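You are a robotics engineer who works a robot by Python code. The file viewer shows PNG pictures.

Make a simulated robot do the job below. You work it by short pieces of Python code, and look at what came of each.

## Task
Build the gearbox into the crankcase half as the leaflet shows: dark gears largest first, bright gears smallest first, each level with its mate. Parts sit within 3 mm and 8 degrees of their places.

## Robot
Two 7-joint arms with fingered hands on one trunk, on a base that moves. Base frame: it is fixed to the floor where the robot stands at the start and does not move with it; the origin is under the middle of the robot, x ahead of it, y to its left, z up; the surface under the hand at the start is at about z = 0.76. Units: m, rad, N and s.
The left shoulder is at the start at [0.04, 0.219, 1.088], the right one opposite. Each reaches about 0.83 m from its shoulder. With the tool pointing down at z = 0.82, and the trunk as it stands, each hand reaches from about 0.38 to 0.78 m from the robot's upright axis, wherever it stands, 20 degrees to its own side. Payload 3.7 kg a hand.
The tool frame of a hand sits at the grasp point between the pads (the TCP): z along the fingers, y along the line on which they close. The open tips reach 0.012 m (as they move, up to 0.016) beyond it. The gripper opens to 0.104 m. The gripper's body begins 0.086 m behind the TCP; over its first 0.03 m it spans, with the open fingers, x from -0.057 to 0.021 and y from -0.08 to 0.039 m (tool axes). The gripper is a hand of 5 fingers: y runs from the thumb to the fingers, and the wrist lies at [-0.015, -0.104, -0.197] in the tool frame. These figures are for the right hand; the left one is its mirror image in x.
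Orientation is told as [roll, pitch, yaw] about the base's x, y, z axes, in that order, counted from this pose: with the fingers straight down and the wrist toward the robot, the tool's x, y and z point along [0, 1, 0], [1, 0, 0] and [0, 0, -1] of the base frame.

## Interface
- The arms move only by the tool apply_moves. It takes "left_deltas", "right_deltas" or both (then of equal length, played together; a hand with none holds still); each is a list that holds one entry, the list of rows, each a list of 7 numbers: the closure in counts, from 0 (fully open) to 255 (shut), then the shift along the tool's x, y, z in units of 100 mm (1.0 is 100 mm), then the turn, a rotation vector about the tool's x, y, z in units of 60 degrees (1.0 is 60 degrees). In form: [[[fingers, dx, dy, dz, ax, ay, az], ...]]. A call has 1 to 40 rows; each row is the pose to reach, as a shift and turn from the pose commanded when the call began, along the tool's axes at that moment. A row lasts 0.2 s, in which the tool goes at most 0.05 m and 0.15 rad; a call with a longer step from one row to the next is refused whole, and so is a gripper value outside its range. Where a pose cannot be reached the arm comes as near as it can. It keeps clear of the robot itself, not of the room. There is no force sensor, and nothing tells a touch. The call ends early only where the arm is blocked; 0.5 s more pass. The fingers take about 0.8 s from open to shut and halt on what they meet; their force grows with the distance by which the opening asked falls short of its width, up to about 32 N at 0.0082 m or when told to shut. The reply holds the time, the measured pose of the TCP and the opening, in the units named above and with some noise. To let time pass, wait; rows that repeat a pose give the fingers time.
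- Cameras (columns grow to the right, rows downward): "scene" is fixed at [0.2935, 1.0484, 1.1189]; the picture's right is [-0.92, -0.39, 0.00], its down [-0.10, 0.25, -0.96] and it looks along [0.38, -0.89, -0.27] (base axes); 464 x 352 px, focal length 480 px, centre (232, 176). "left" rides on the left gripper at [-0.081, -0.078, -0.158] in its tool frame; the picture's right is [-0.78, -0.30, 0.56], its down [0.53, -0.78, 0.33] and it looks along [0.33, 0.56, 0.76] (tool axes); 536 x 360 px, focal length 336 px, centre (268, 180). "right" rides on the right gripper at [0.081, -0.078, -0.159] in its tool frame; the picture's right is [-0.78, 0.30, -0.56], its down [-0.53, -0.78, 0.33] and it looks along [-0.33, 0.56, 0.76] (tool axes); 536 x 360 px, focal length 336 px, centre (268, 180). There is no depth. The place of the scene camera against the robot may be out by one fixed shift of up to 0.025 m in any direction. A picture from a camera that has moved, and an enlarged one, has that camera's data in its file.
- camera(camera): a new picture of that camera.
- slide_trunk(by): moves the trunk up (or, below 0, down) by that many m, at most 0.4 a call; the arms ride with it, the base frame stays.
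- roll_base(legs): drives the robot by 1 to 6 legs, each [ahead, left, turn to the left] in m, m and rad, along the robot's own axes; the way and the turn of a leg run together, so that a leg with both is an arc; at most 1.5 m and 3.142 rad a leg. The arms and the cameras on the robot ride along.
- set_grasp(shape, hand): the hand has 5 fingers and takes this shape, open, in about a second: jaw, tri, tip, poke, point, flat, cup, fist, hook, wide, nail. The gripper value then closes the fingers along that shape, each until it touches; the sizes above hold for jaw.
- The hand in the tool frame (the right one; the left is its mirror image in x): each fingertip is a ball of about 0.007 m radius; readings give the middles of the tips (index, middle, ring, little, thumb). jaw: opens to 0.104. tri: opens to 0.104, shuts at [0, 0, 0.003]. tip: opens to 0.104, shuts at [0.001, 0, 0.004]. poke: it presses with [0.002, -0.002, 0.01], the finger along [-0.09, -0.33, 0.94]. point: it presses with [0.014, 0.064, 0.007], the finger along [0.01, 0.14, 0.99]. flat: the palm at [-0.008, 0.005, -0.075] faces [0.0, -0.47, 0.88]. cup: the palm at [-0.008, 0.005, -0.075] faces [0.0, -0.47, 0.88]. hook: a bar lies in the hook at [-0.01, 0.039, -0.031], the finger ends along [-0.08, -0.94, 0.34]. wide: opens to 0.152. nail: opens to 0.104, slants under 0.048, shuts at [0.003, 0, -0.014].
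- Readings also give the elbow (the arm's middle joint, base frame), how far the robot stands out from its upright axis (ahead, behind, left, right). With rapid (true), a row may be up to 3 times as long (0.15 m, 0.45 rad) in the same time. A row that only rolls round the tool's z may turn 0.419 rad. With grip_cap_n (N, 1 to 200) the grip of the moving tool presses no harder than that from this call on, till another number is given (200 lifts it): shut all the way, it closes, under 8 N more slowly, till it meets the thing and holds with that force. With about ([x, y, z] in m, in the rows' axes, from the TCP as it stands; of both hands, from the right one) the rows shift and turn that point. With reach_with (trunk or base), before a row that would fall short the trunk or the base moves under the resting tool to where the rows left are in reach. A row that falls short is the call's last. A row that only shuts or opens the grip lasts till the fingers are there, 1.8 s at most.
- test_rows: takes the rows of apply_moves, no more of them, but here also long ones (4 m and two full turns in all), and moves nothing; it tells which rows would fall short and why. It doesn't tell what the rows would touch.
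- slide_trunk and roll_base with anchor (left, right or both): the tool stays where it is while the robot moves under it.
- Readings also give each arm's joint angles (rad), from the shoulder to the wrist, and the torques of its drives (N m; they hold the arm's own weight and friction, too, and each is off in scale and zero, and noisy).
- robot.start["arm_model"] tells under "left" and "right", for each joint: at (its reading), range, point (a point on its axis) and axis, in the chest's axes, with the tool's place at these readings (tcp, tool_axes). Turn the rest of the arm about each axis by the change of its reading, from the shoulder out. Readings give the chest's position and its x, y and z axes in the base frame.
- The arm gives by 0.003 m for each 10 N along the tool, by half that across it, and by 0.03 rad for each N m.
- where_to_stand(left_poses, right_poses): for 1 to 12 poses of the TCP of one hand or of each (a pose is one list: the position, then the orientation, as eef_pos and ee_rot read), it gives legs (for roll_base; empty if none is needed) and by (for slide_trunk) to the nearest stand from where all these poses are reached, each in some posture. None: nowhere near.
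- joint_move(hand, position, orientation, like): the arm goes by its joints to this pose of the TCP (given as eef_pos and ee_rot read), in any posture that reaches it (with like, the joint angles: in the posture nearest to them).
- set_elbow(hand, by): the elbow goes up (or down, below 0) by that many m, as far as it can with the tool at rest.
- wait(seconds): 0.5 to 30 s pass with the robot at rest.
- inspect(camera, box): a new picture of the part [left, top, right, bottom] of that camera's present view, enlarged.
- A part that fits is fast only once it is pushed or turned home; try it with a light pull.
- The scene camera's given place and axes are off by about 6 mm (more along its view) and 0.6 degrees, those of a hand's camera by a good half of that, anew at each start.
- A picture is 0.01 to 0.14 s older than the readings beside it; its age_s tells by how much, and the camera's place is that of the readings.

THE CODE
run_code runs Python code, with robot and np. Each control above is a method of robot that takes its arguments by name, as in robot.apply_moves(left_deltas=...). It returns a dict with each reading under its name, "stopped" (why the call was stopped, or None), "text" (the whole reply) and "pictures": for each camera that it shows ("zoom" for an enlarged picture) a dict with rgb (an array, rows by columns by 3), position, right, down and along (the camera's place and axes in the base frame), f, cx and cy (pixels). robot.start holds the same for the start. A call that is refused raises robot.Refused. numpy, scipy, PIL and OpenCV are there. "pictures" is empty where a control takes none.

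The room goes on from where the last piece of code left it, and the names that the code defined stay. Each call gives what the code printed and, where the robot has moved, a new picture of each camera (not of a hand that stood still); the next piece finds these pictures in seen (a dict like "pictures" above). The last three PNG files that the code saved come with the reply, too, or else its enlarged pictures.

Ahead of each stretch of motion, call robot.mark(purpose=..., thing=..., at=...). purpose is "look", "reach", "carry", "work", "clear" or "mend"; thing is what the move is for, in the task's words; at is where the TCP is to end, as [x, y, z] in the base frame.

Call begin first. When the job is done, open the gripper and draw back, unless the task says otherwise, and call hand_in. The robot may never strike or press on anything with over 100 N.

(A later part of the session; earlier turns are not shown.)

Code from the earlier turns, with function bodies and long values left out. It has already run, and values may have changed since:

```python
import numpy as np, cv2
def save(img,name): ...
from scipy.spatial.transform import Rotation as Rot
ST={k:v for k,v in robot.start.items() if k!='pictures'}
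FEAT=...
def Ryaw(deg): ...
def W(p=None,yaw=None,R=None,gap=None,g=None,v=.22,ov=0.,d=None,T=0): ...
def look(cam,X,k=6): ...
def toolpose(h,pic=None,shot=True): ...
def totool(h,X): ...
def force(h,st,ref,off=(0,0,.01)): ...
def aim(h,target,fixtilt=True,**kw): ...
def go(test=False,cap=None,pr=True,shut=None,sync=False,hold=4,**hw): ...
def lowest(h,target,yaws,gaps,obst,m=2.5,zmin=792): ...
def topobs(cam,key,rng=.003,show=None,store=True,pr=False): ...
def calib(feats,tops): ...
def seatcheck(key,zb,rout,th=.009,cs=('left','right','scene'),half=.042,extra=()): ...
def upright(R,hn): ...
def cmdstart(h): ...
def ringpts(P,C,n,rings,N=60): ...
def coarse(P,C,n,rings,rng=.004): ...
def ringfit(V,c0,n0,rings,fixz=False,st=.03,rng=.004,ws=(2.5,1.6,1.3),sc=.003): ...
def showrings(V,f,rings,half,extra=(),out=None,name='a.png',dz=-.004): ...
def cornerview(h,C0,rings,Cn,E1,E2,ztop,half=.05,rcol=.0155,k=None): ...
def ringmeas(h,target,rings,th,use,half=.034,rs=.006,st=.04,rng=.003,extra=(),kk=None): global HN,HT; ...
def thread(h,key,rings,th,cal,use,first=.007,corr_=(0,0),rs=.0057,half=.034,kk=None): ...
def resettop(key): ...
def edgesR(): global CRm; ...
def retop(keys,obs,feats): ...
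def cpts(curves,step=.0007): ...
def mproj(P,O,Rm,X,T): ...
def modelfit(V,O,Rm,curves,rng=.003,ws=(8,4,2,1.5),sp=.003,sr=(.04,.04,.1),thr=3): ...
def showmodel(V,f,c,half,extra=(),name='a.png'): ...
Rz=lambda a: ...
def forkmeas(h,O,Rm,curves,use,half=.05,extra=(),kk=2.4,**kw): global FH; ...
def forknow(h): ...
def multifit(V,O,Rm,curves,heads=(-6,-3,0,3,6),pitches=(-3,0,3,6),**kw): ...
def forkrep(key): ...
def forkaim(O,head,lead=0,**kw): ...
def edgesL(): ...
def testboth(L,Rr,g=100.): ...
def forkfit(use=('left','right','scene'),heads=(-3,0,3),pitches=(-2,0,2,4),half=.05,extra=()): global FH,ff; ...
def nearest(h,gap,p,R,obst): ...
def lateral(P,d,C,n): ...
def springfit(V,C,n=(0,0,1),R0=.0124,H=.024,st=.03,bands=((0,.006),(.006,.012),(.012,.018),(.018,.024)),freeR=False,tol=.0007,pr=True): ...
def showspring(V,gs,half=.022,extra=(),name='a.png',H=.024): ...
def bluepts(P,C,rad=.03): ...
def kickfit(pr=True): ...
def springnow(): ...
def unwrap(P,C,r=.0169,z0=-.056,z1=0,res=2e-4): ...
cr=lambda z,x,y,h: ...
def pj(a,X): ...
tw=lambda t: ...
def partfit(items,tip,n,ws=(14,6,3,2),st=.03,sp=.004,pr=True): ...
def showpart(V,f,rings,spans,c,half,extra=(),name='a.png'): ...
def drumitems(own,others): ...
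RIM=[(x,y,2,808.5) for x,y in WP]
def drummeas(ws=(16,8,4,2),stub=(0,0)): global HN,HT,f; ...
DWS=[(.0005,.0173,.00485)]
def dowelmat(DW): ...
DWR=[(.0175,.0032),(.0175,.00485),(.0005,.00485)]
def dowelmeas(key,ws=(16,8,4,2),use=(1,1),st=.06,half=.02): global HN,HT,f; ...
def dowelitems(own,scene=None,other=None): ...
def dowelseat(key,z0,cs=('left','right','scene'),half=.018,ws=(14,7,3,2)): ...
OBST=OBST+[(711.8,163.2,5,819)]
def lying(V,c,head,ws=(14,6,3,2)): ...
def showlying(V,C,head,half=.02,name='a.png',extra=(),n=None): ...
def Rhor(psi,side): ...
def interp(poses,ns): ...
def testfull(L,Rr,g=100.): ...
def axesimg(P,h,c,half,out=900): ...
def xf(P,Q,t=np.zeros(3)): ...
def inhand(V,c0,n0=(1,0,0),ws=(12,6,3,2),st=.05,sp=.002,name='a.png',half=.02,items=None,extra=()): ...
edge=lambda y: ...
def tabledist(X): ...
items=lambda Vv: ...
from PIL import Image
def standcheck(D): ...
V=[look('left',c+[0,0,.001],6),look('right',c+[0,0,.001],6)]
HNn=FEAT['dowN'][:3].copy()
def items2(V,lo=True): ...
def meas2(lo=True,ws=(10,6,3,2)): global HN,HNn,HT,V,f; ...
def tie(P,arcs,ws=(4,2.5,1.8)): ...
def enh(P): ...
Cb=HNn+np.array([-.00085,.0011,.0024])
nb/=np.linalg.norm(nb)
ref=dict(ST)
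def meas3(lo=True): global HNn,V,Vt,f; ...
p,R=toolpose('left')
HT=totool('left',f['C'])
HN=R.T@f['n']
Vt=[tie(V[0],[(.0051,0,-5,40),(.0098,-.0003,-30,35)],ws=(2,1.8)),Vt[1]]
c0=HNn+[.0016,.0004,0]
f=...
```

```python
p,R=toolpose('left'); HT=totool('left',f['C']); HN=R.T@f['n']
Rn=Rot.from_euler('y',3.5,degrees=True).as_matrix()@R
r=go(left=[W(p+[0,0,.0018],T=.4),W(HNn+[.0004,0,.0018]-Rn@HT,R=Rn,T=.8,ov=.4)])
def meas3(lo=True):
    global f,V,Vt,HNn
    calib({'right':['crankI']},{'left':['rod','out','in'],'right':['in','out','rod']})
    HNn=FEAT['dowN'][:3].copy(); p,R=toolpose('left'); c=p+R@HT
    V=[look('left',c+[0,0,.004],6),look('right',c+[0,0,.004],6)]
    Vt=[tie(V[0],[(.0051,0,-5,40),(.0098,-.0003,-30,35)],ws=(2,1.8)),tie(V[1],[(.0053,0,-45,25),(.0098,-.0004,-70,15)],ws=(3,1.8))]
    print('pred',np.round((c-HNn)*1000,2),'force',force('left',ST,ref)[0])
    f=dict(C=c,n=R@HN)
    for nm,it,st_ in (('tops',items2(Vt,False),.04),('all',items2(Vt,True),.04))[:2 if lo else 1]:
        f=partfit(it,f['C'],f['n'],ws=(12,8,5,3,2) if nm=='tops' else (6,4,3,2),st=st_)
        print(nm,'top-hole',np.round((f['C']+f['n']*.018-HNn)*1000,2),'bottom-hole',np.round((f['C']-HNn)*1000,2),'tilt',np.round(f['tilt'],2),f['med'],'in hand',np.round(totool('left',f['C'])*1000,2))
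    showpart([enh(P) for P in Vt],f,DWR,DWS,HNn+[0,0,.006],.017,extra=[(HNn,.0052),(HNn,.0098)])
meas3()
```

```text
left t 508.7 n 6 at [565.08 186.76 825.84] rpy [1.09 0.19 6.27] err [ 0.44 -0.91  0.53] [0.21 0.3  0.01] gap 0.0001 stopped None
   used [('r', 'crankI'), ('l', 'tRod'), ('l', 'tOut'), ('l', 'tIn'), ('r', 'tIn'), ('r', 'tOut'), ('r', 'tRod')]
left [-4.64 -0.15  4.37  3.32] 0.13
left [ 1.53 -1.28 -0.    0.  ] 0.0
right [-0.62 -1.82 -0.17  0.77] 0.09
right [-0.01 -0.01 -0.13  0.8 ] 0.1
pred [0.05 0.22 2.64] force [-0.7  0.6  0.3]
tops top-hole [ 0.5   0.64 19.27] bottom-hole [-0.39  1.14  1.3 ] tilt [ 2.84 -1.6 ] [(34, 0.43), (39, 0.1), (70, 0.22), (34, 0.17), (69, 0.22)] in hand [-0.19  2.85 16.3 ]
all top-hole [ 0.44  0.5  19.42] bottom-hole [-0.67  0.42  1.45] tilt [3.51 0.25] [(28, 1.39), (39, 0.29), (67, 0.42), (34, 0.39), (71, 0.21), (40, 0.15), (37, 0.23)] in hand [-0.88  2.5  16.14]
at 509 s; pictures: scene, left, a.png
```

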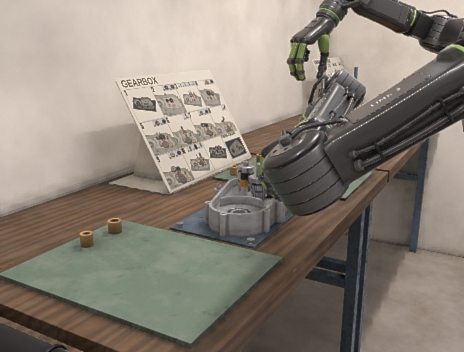

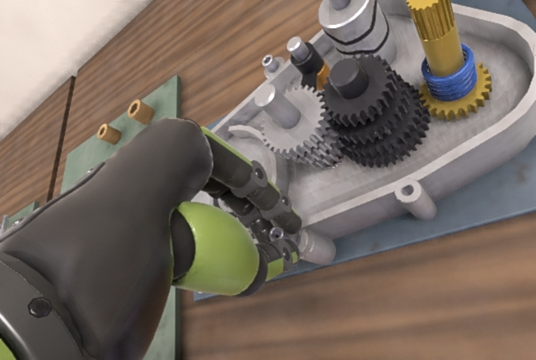

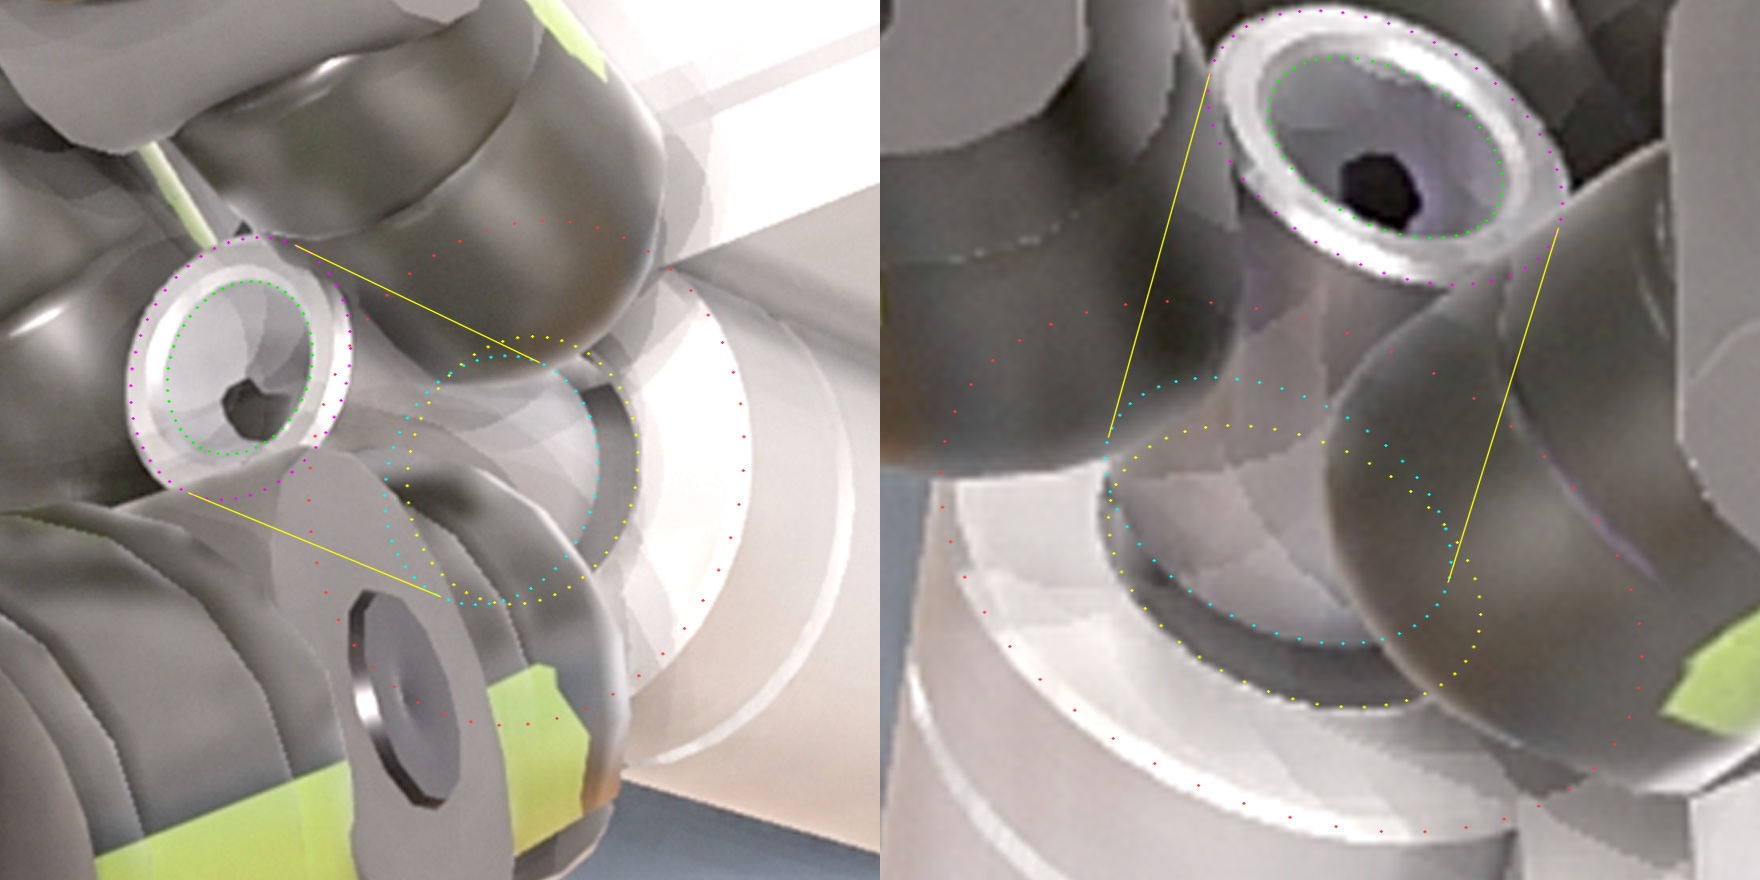

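```python
p,R=toolpose('left'); HT=totool('left',f['C']); HN=R.T@f['n']; ref=dict(ST)
r=go(left=[W(d=[.0004,-.0003,-.0038],T=1.0)])
meas3(lo=False)
```

```text
left t 510.1 n 5 at [565.6  187.15 821.21] rpy [1.14 0.11 6.32] err [ 0.81 -0.37 -1.15] [ 0.04 -0.08  0.03] gap 0.0001 stopped None
   used [('r', 'crankI'), ('l', 'tRod'), ('l', 'tOut'), ('l', 'tIn'), ('r', 'tIn'), ('r', 'tOut'), ('r', 'tRod')]
left [-0.27 -4.77  0.96 -0.12] 0.3
left [-0.19  0.31  1.3   0.05] 0.24
right [-0.57 -1.59 -0.24  0.48] 0.13
right [ 0.06  0.05 -0.28  0.48] 0.12
pred [-0.49  0.09 -3.07] force [ 0.6 -0.8 -1.6]
tops top-hole [-0.1   0.22 15.56] bottom-hole [-0.03  0.75 -2.43] tilt [-0.22 -1.7 ] [(35, 0.43), (40, 0.13), (70, 0.17), (34, 0.35), (69, 0.38)] in hand [-0.26  3.03 15.52]
at 510 s; pictures: scene, left, a.png
```

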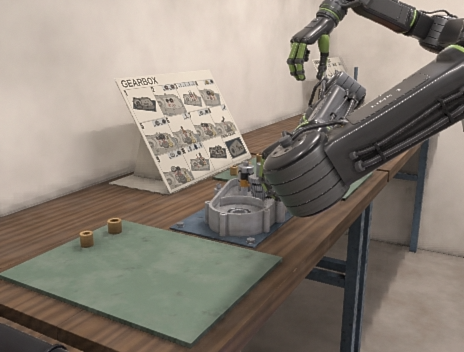

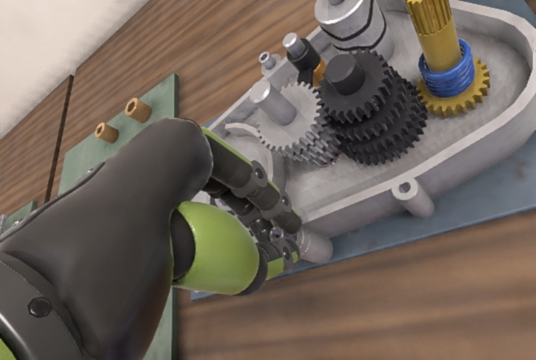

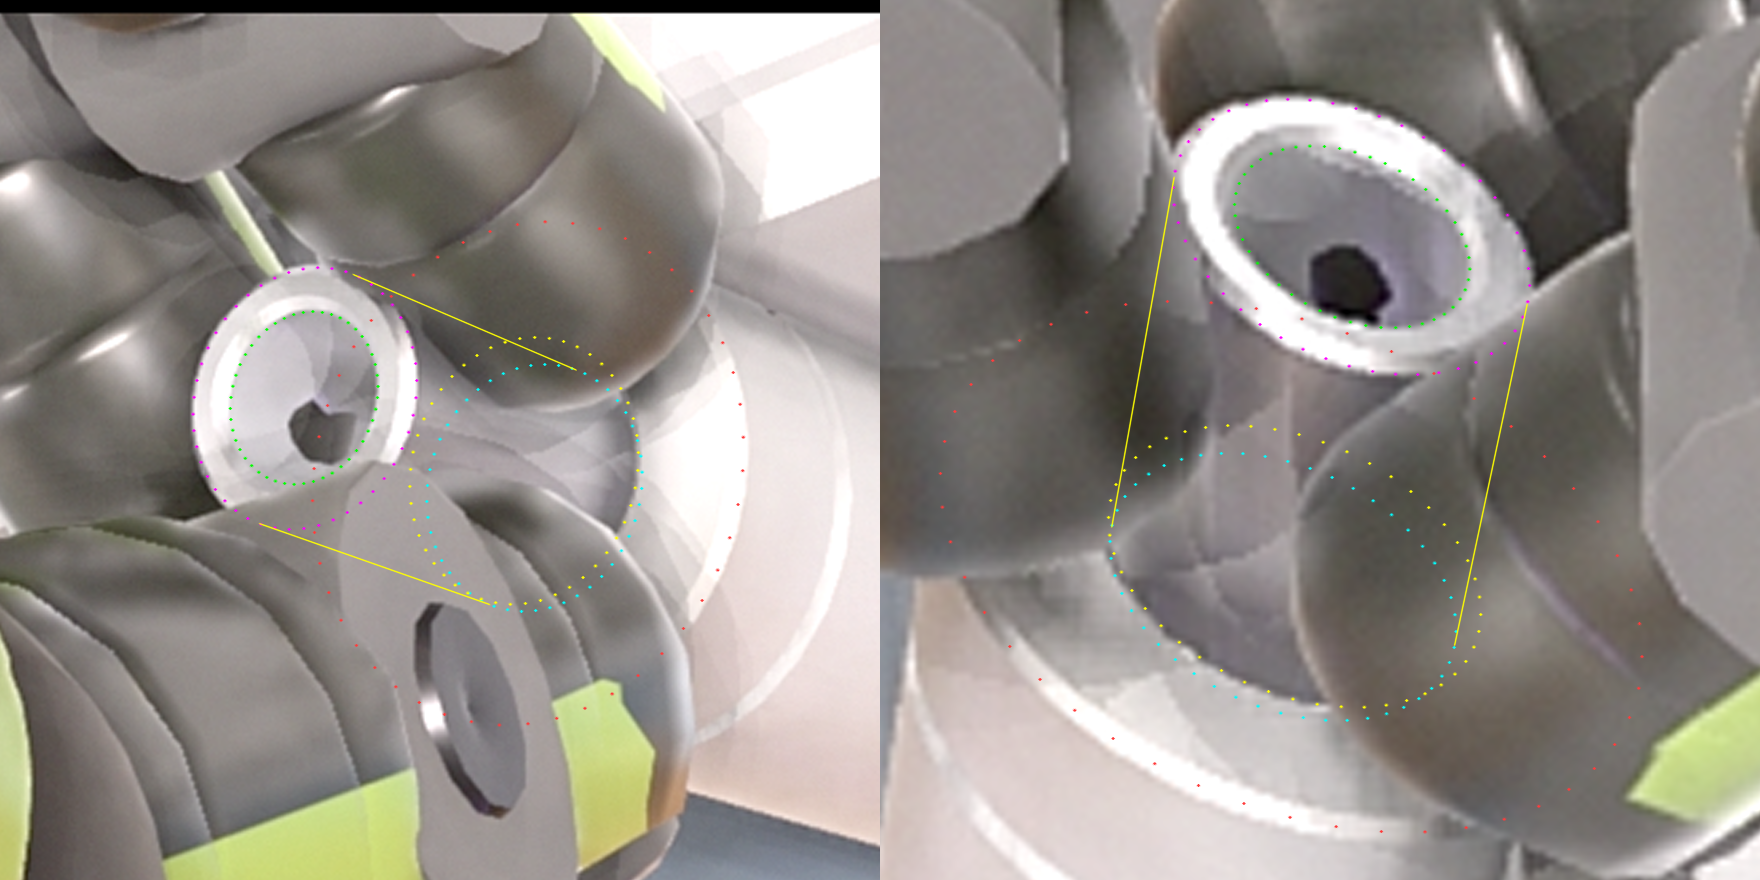

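```python
p,R=toolpose('left')
robot.mark(purpose="clear",thing="second dowel",at=[float(x) for x in np.round(p+[0,0,-.0013],4)])
r=go(left=[W(d=[0,0,-.0013],T=.4),W(gap=.024,T=.8)])
print(force('left',ST,ref)[0])
calib({'right':['crankI']},{'left':['rod','out','in'],'right':['in','out','rod']})
f=dowelseat('dowN',-.0075,cs=('left','right'))
```

```text
left t 512.4 n 6 at [565.33 187.9  819.47] rpy [1.03 0.11 6.34] err [ 0.77  0.4  -0.87] [-0.1  -0.02  0.01] gap 0.023 stopped None
[ 0.1 -0.3  0. ]
   used [('r', 'crankI'), ('l', 'tRod'), ('l', 'tOut'), ('l', 'tIn'), ('r', 'tIn'), ('r', 'tOut'), ('r', 'tRod')]
bottom-hole [-0.19 -0.6  -6.43] top-hole [ 0.04 -0.77 11.57] [ 0.7 -0.5] [(76, 0.14), (76, 0.27), (67, 0.21), (65, 0.29)]
at 512 s; pictures: scene, left, a.png
```

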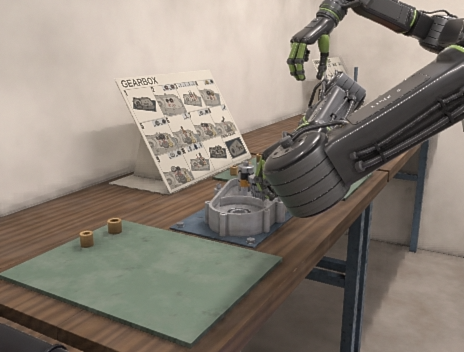

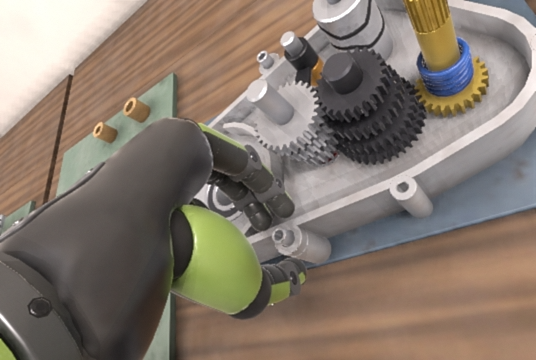

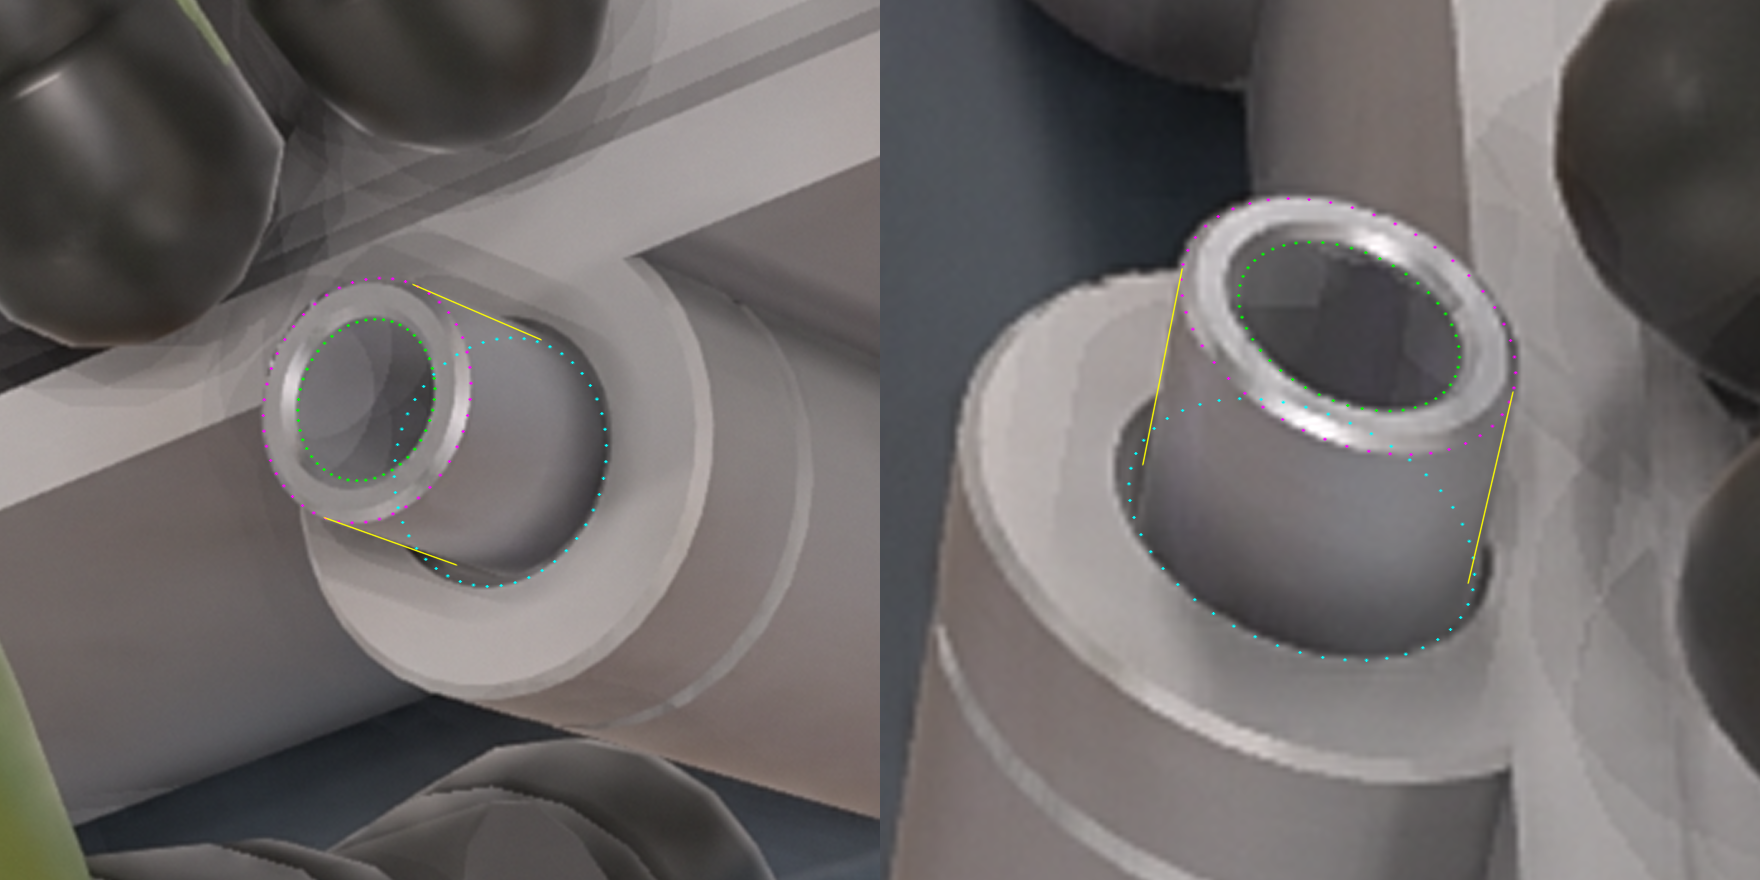

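```python
p,R=toolpose('left'); tg=np.array([.53,.27,.97])
robot.mark(purpose="clear",thing="second dowel",at=[float(x) for x in tg])
wl=[W(p+[0,0,.075],v=.14),W(tg,R=Ryaw(6),g=0.,ov=.4)]
pl=go(test=True,left=wl,right=[W(g=0.,T=1.2)])
for a,b,g in pl['left'][1]:
    print(np.round(a*1000),round(g),nearest('left',104*(1-g/255),a*1000,b,OBST+RIM+[(567.5,187,4.9,819.5)])[0])
```

```text
7 rows every row is in reach
[565. 187. 830.] 196 7.7
[565. 187. 852.] 196 20.6
[564. 189. 879.] 192 35.0
[557. 206. 911.] 151 60.2
[545. 234. 937.] 86 95.0
[535. 259. 960.] 26 128.1
[530. 270. 970.] 0 142.9
at 512 s; pictures: scene
```

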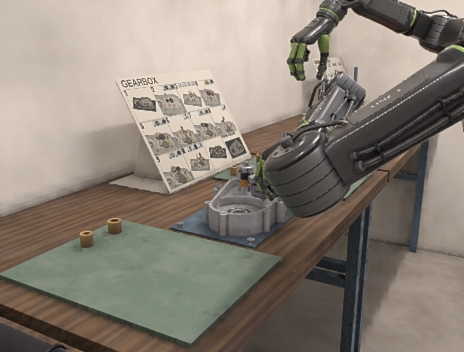

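```python
r=go(left=wl,right=[W(g=0.,T=1.2)])
cc=np.array([.635,.125,.825])
V=[look('scene',cc,4),look('left',cc,2),look('right',cc,2.2)]
for i,P in enumerate(V): save(np.array(Image.fromarray(P['rgb']).resize((P['rgb'].shape[1]*2,P['rgb'].shape[0]*2),Image.BICUBIC)),f'v{i}.png')
```

```text
left t 514.4 n 7 at [531.06 271.79 967.59] rpy [-0.25 -0.08  5.72] err [ 1.06  1.79 -2.41] [-0.24 -0.1  -0.28] gap 0.0963 stopped None
right t 514.4 n 7 at [ 596.97 -120.07 1031.99] rpy [ 0.33 -0.17 51.76] err [0.13 0.96 1.09] [ 0.02 -0.    0.01] gap 0.0987 stopped None
at 517 s; pictures: scene, right, left, v0.png, v1.png, v2.png
```

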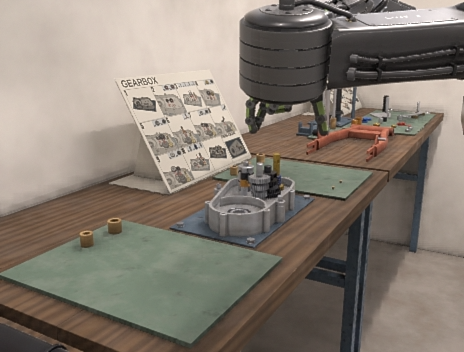

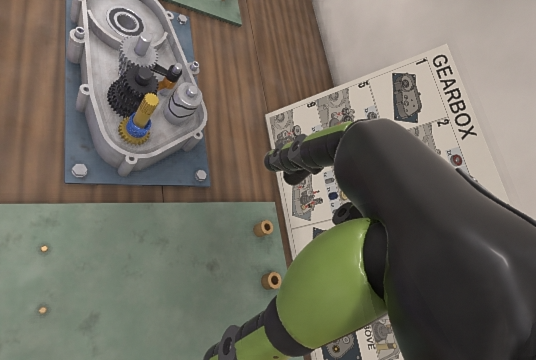

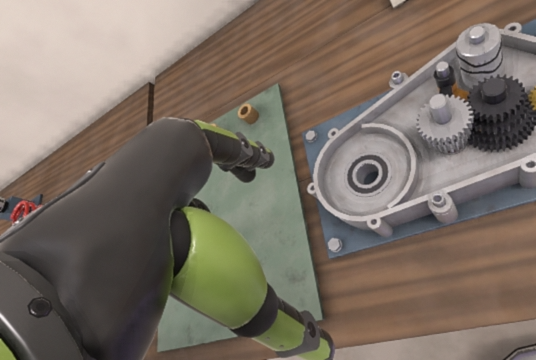

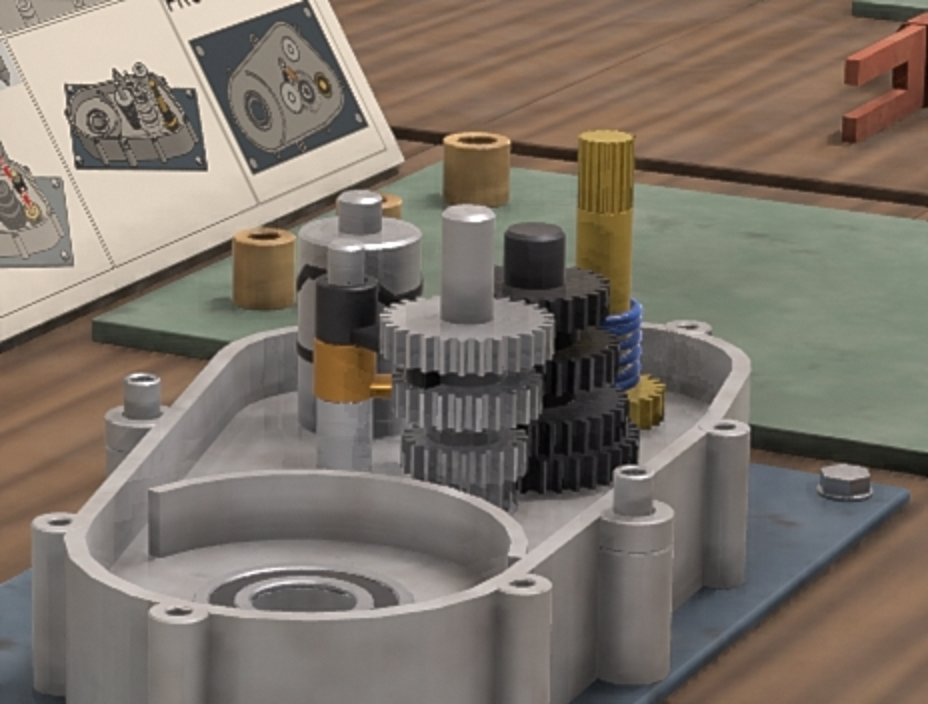

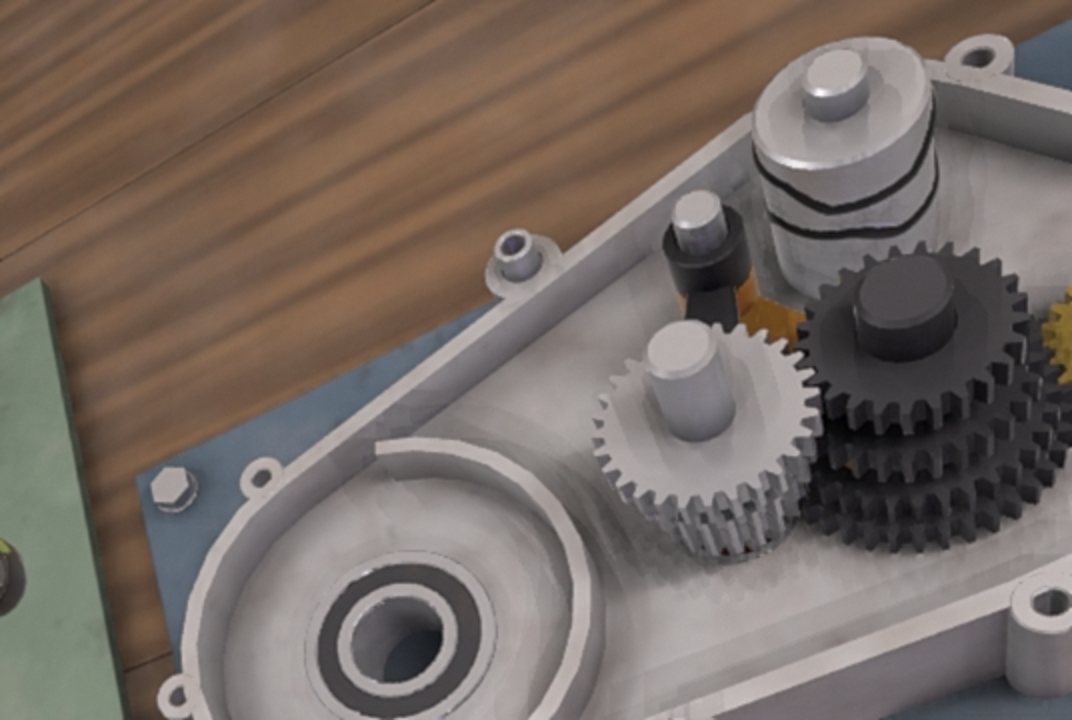

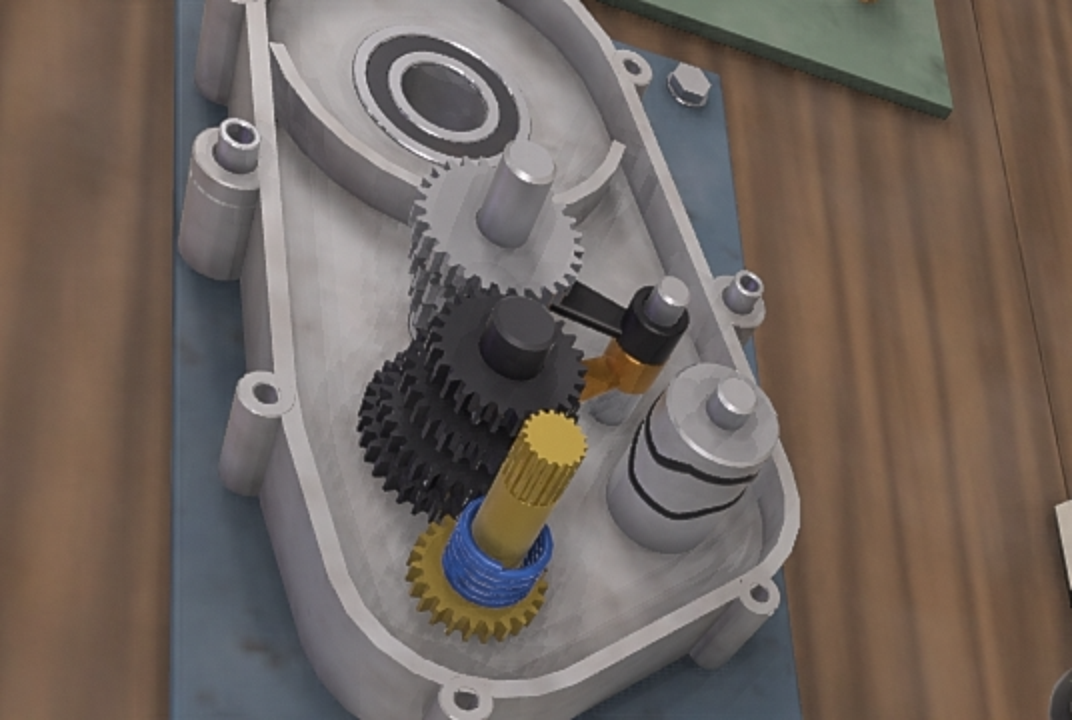

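```python
calib({'right':['crankI']},{'left':['rod','out','in'],'right':['in','out','rod']})
f=dowelseat('dowN',-.0075); f2_=dowelseat('dowF',-.0075)
print({k:np.round(FEAT[k][:3]*1000,1) for k in('tOut','tIn','tRod')})
ims=[]
for box in ([118,74,200,140],[165,70,245,135],[140,130,215,195],[185,120,255,180]):
    z=robot.inspect(camera='scene',box=box)['pictures']['zoom']['rgb']; ims.append(np.array(Image.fromarray(z).resize((880,668),Image.BICUBIC)))
save(np.vstack([np.hstack(ims[:2]),np.hstack(ims[2:])]),'b.png')
Pq=look('scene',np.array([.635,.125,.825]),6); save(np.array(Image.fromarray(Pq['rgb']).resize((1392,1056),Image.BICUBIC)),'c.png')
```

```text
used [('r', 'crankI'), ('l', 'tRod'), ('l', 'tOut'), ('l', 'tIn'), ('r', 'tIn'), ('r', 'tOut'), ('r', 'tRod')]
bottom-hole [ 0.23  0.1  -7.35] top-hole [ 0.24 -0.05 10.65] [ 0.  -0.5] [(69, 0.68), (72, 0.38), (75, 0.19), (64, 0.38), (75, 0.37), (31, 0.84), (10, 0.36)]
bottom-hole [ 0.36 -0.04 -7.46] top-hole [ 0.13 -0.1  10.54] [-0.7 -0.2] [(79, 0.17), (78, 0.34), (80, 0.18), (80, 0.23), (72, 1.13), (36, 0.41), (12, 0.14)]
{'tOut': array([620.8, 110.8, 856.9]), 'tIn': array([625.2, 150.9, 870.9]), 'tRod': array([667. , 130.4, 853.1])}
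at 532 s; pictures: a.png, b.png, c.png
```

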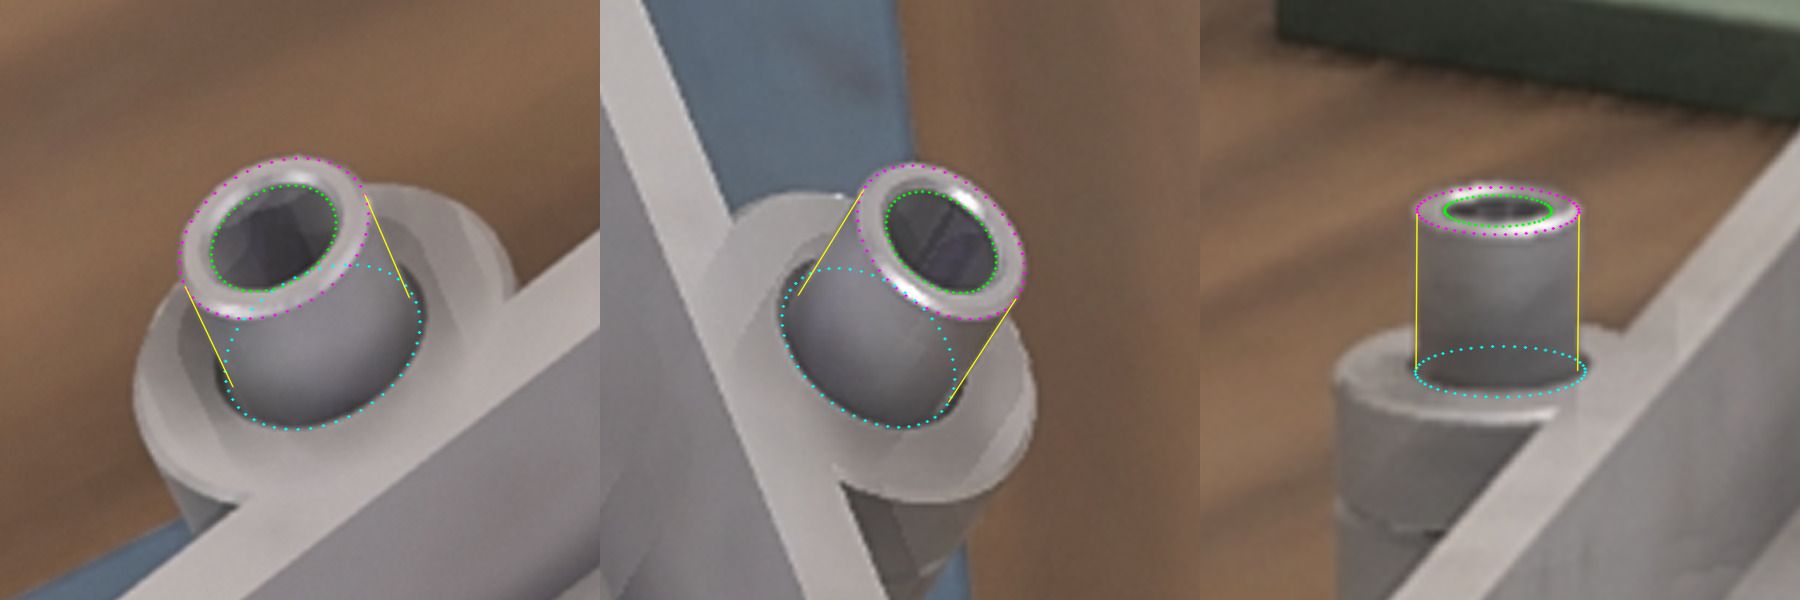

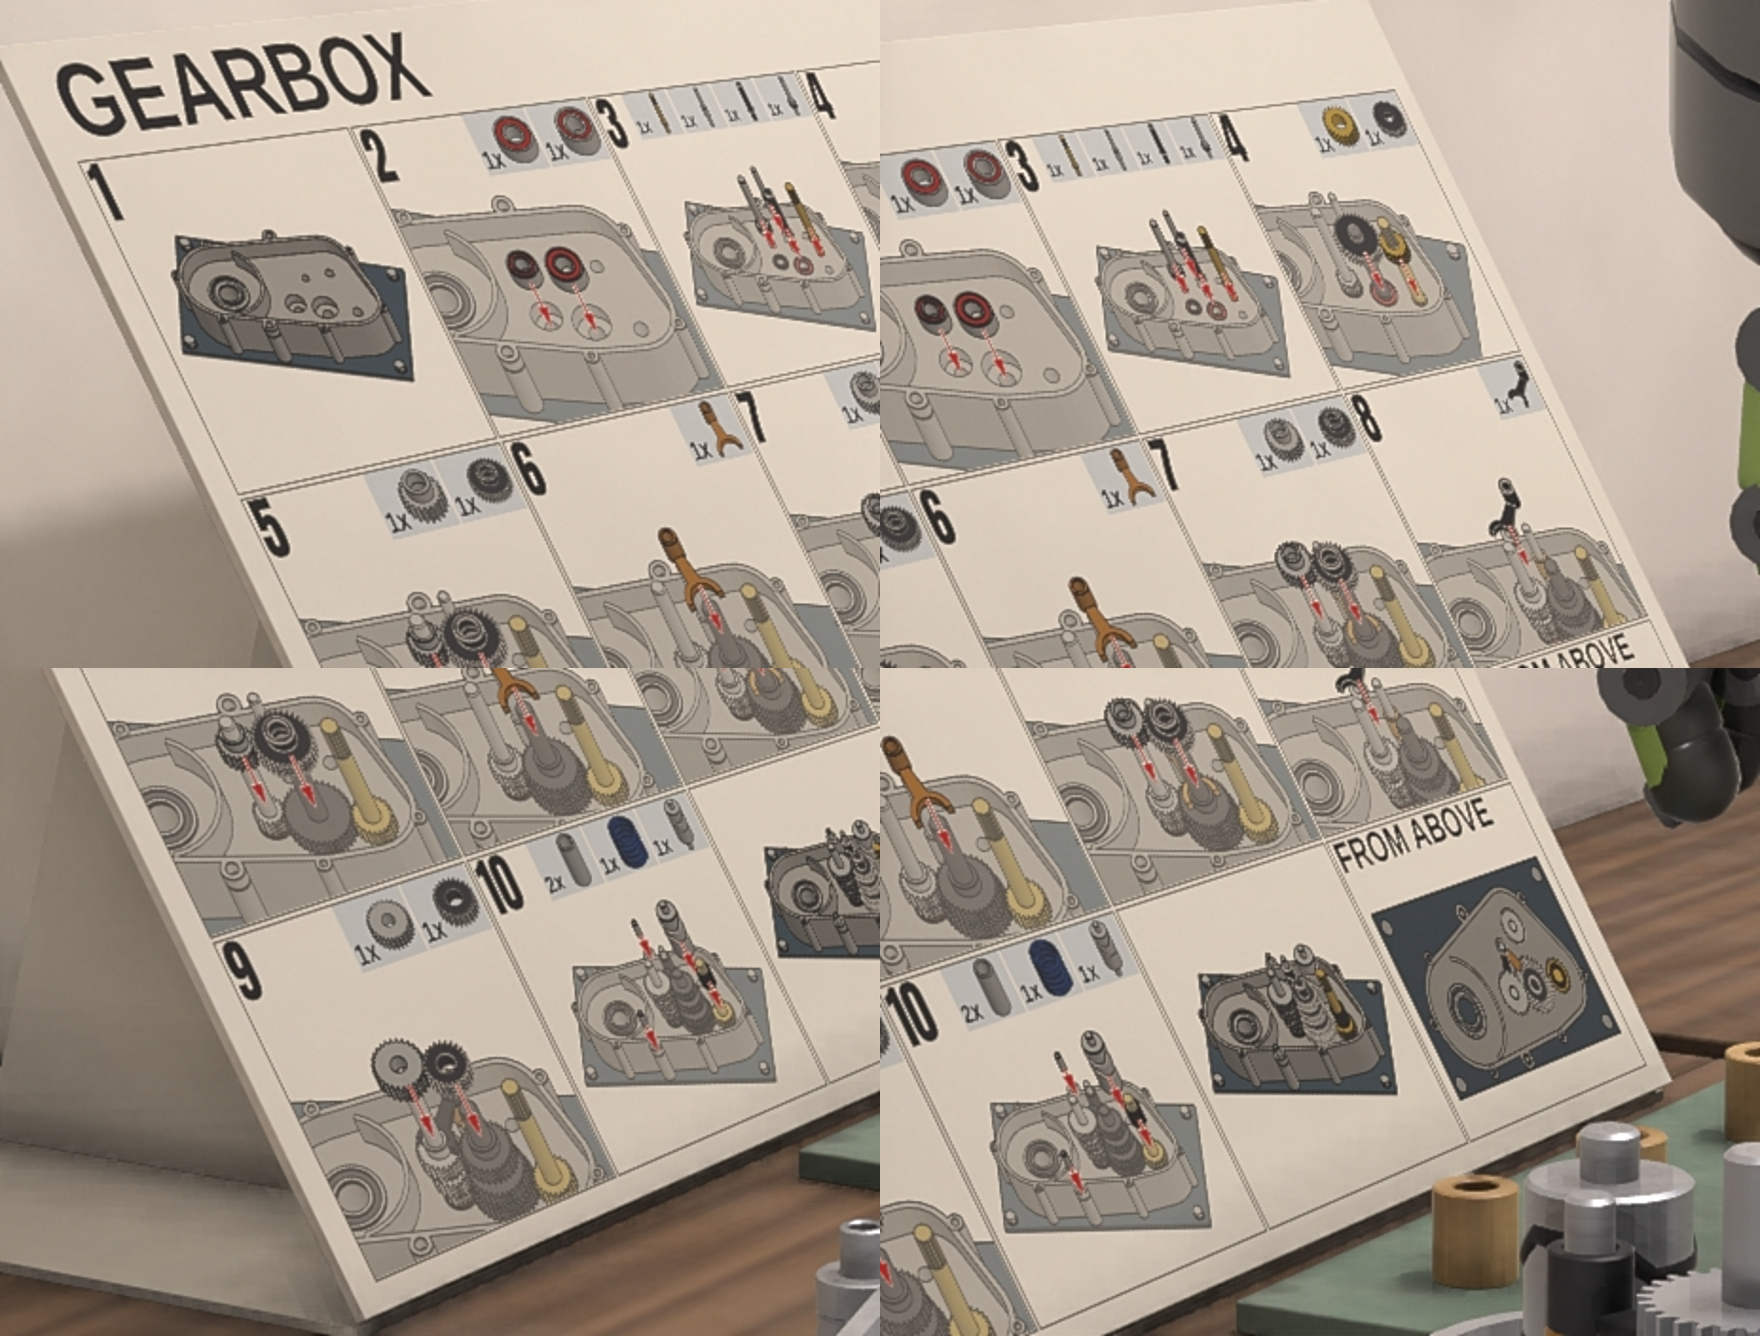

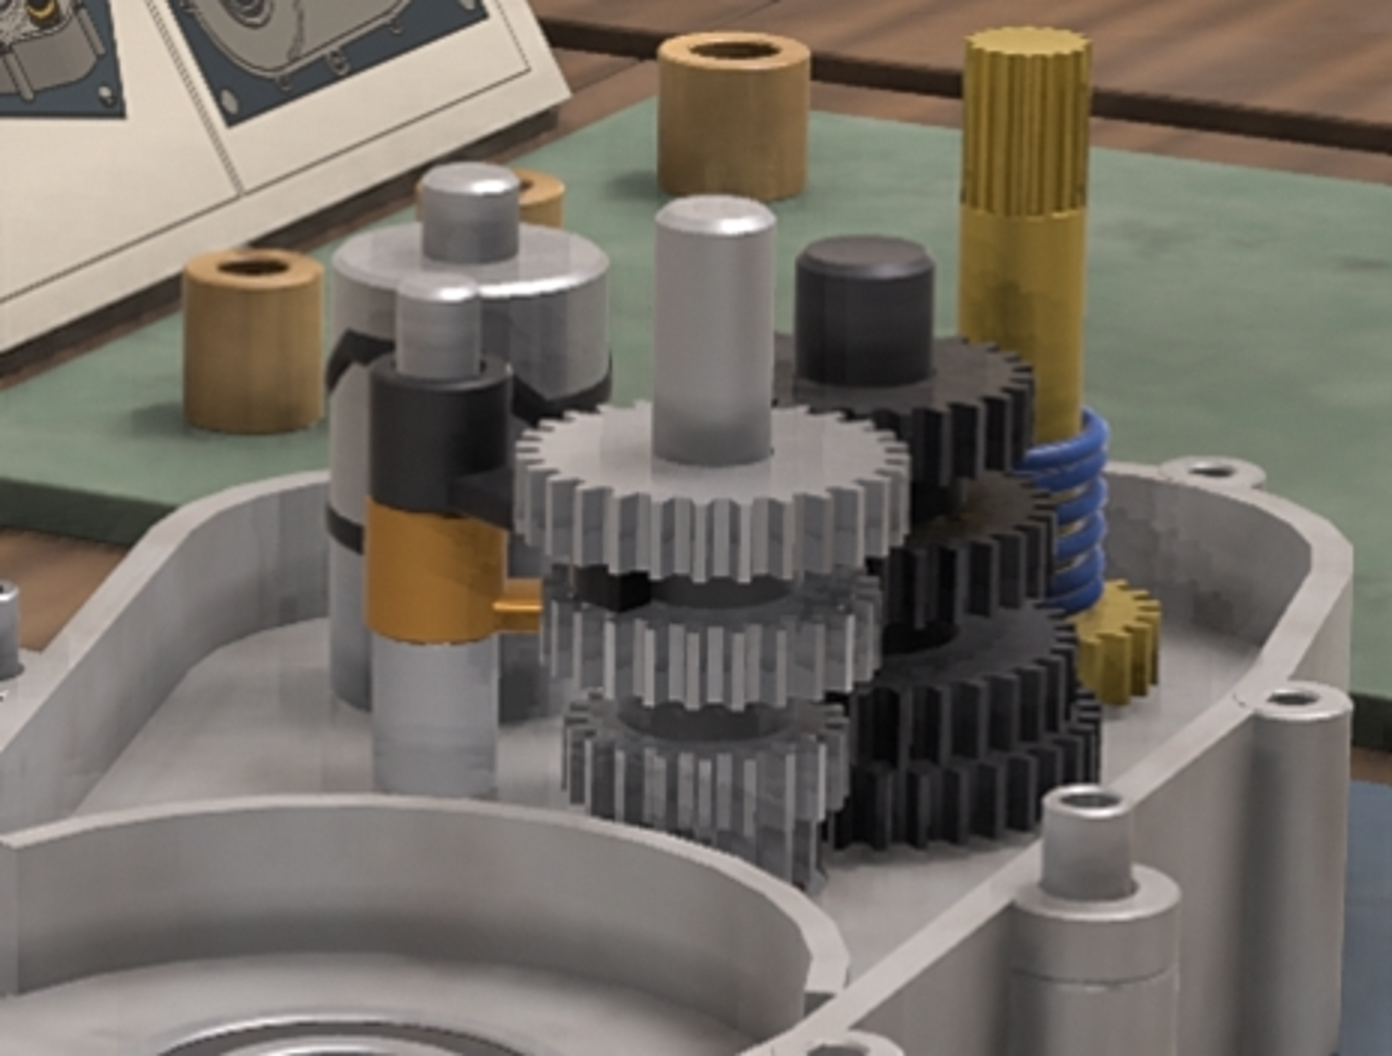

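Request:
hand_in()

```text
Handed in.
```

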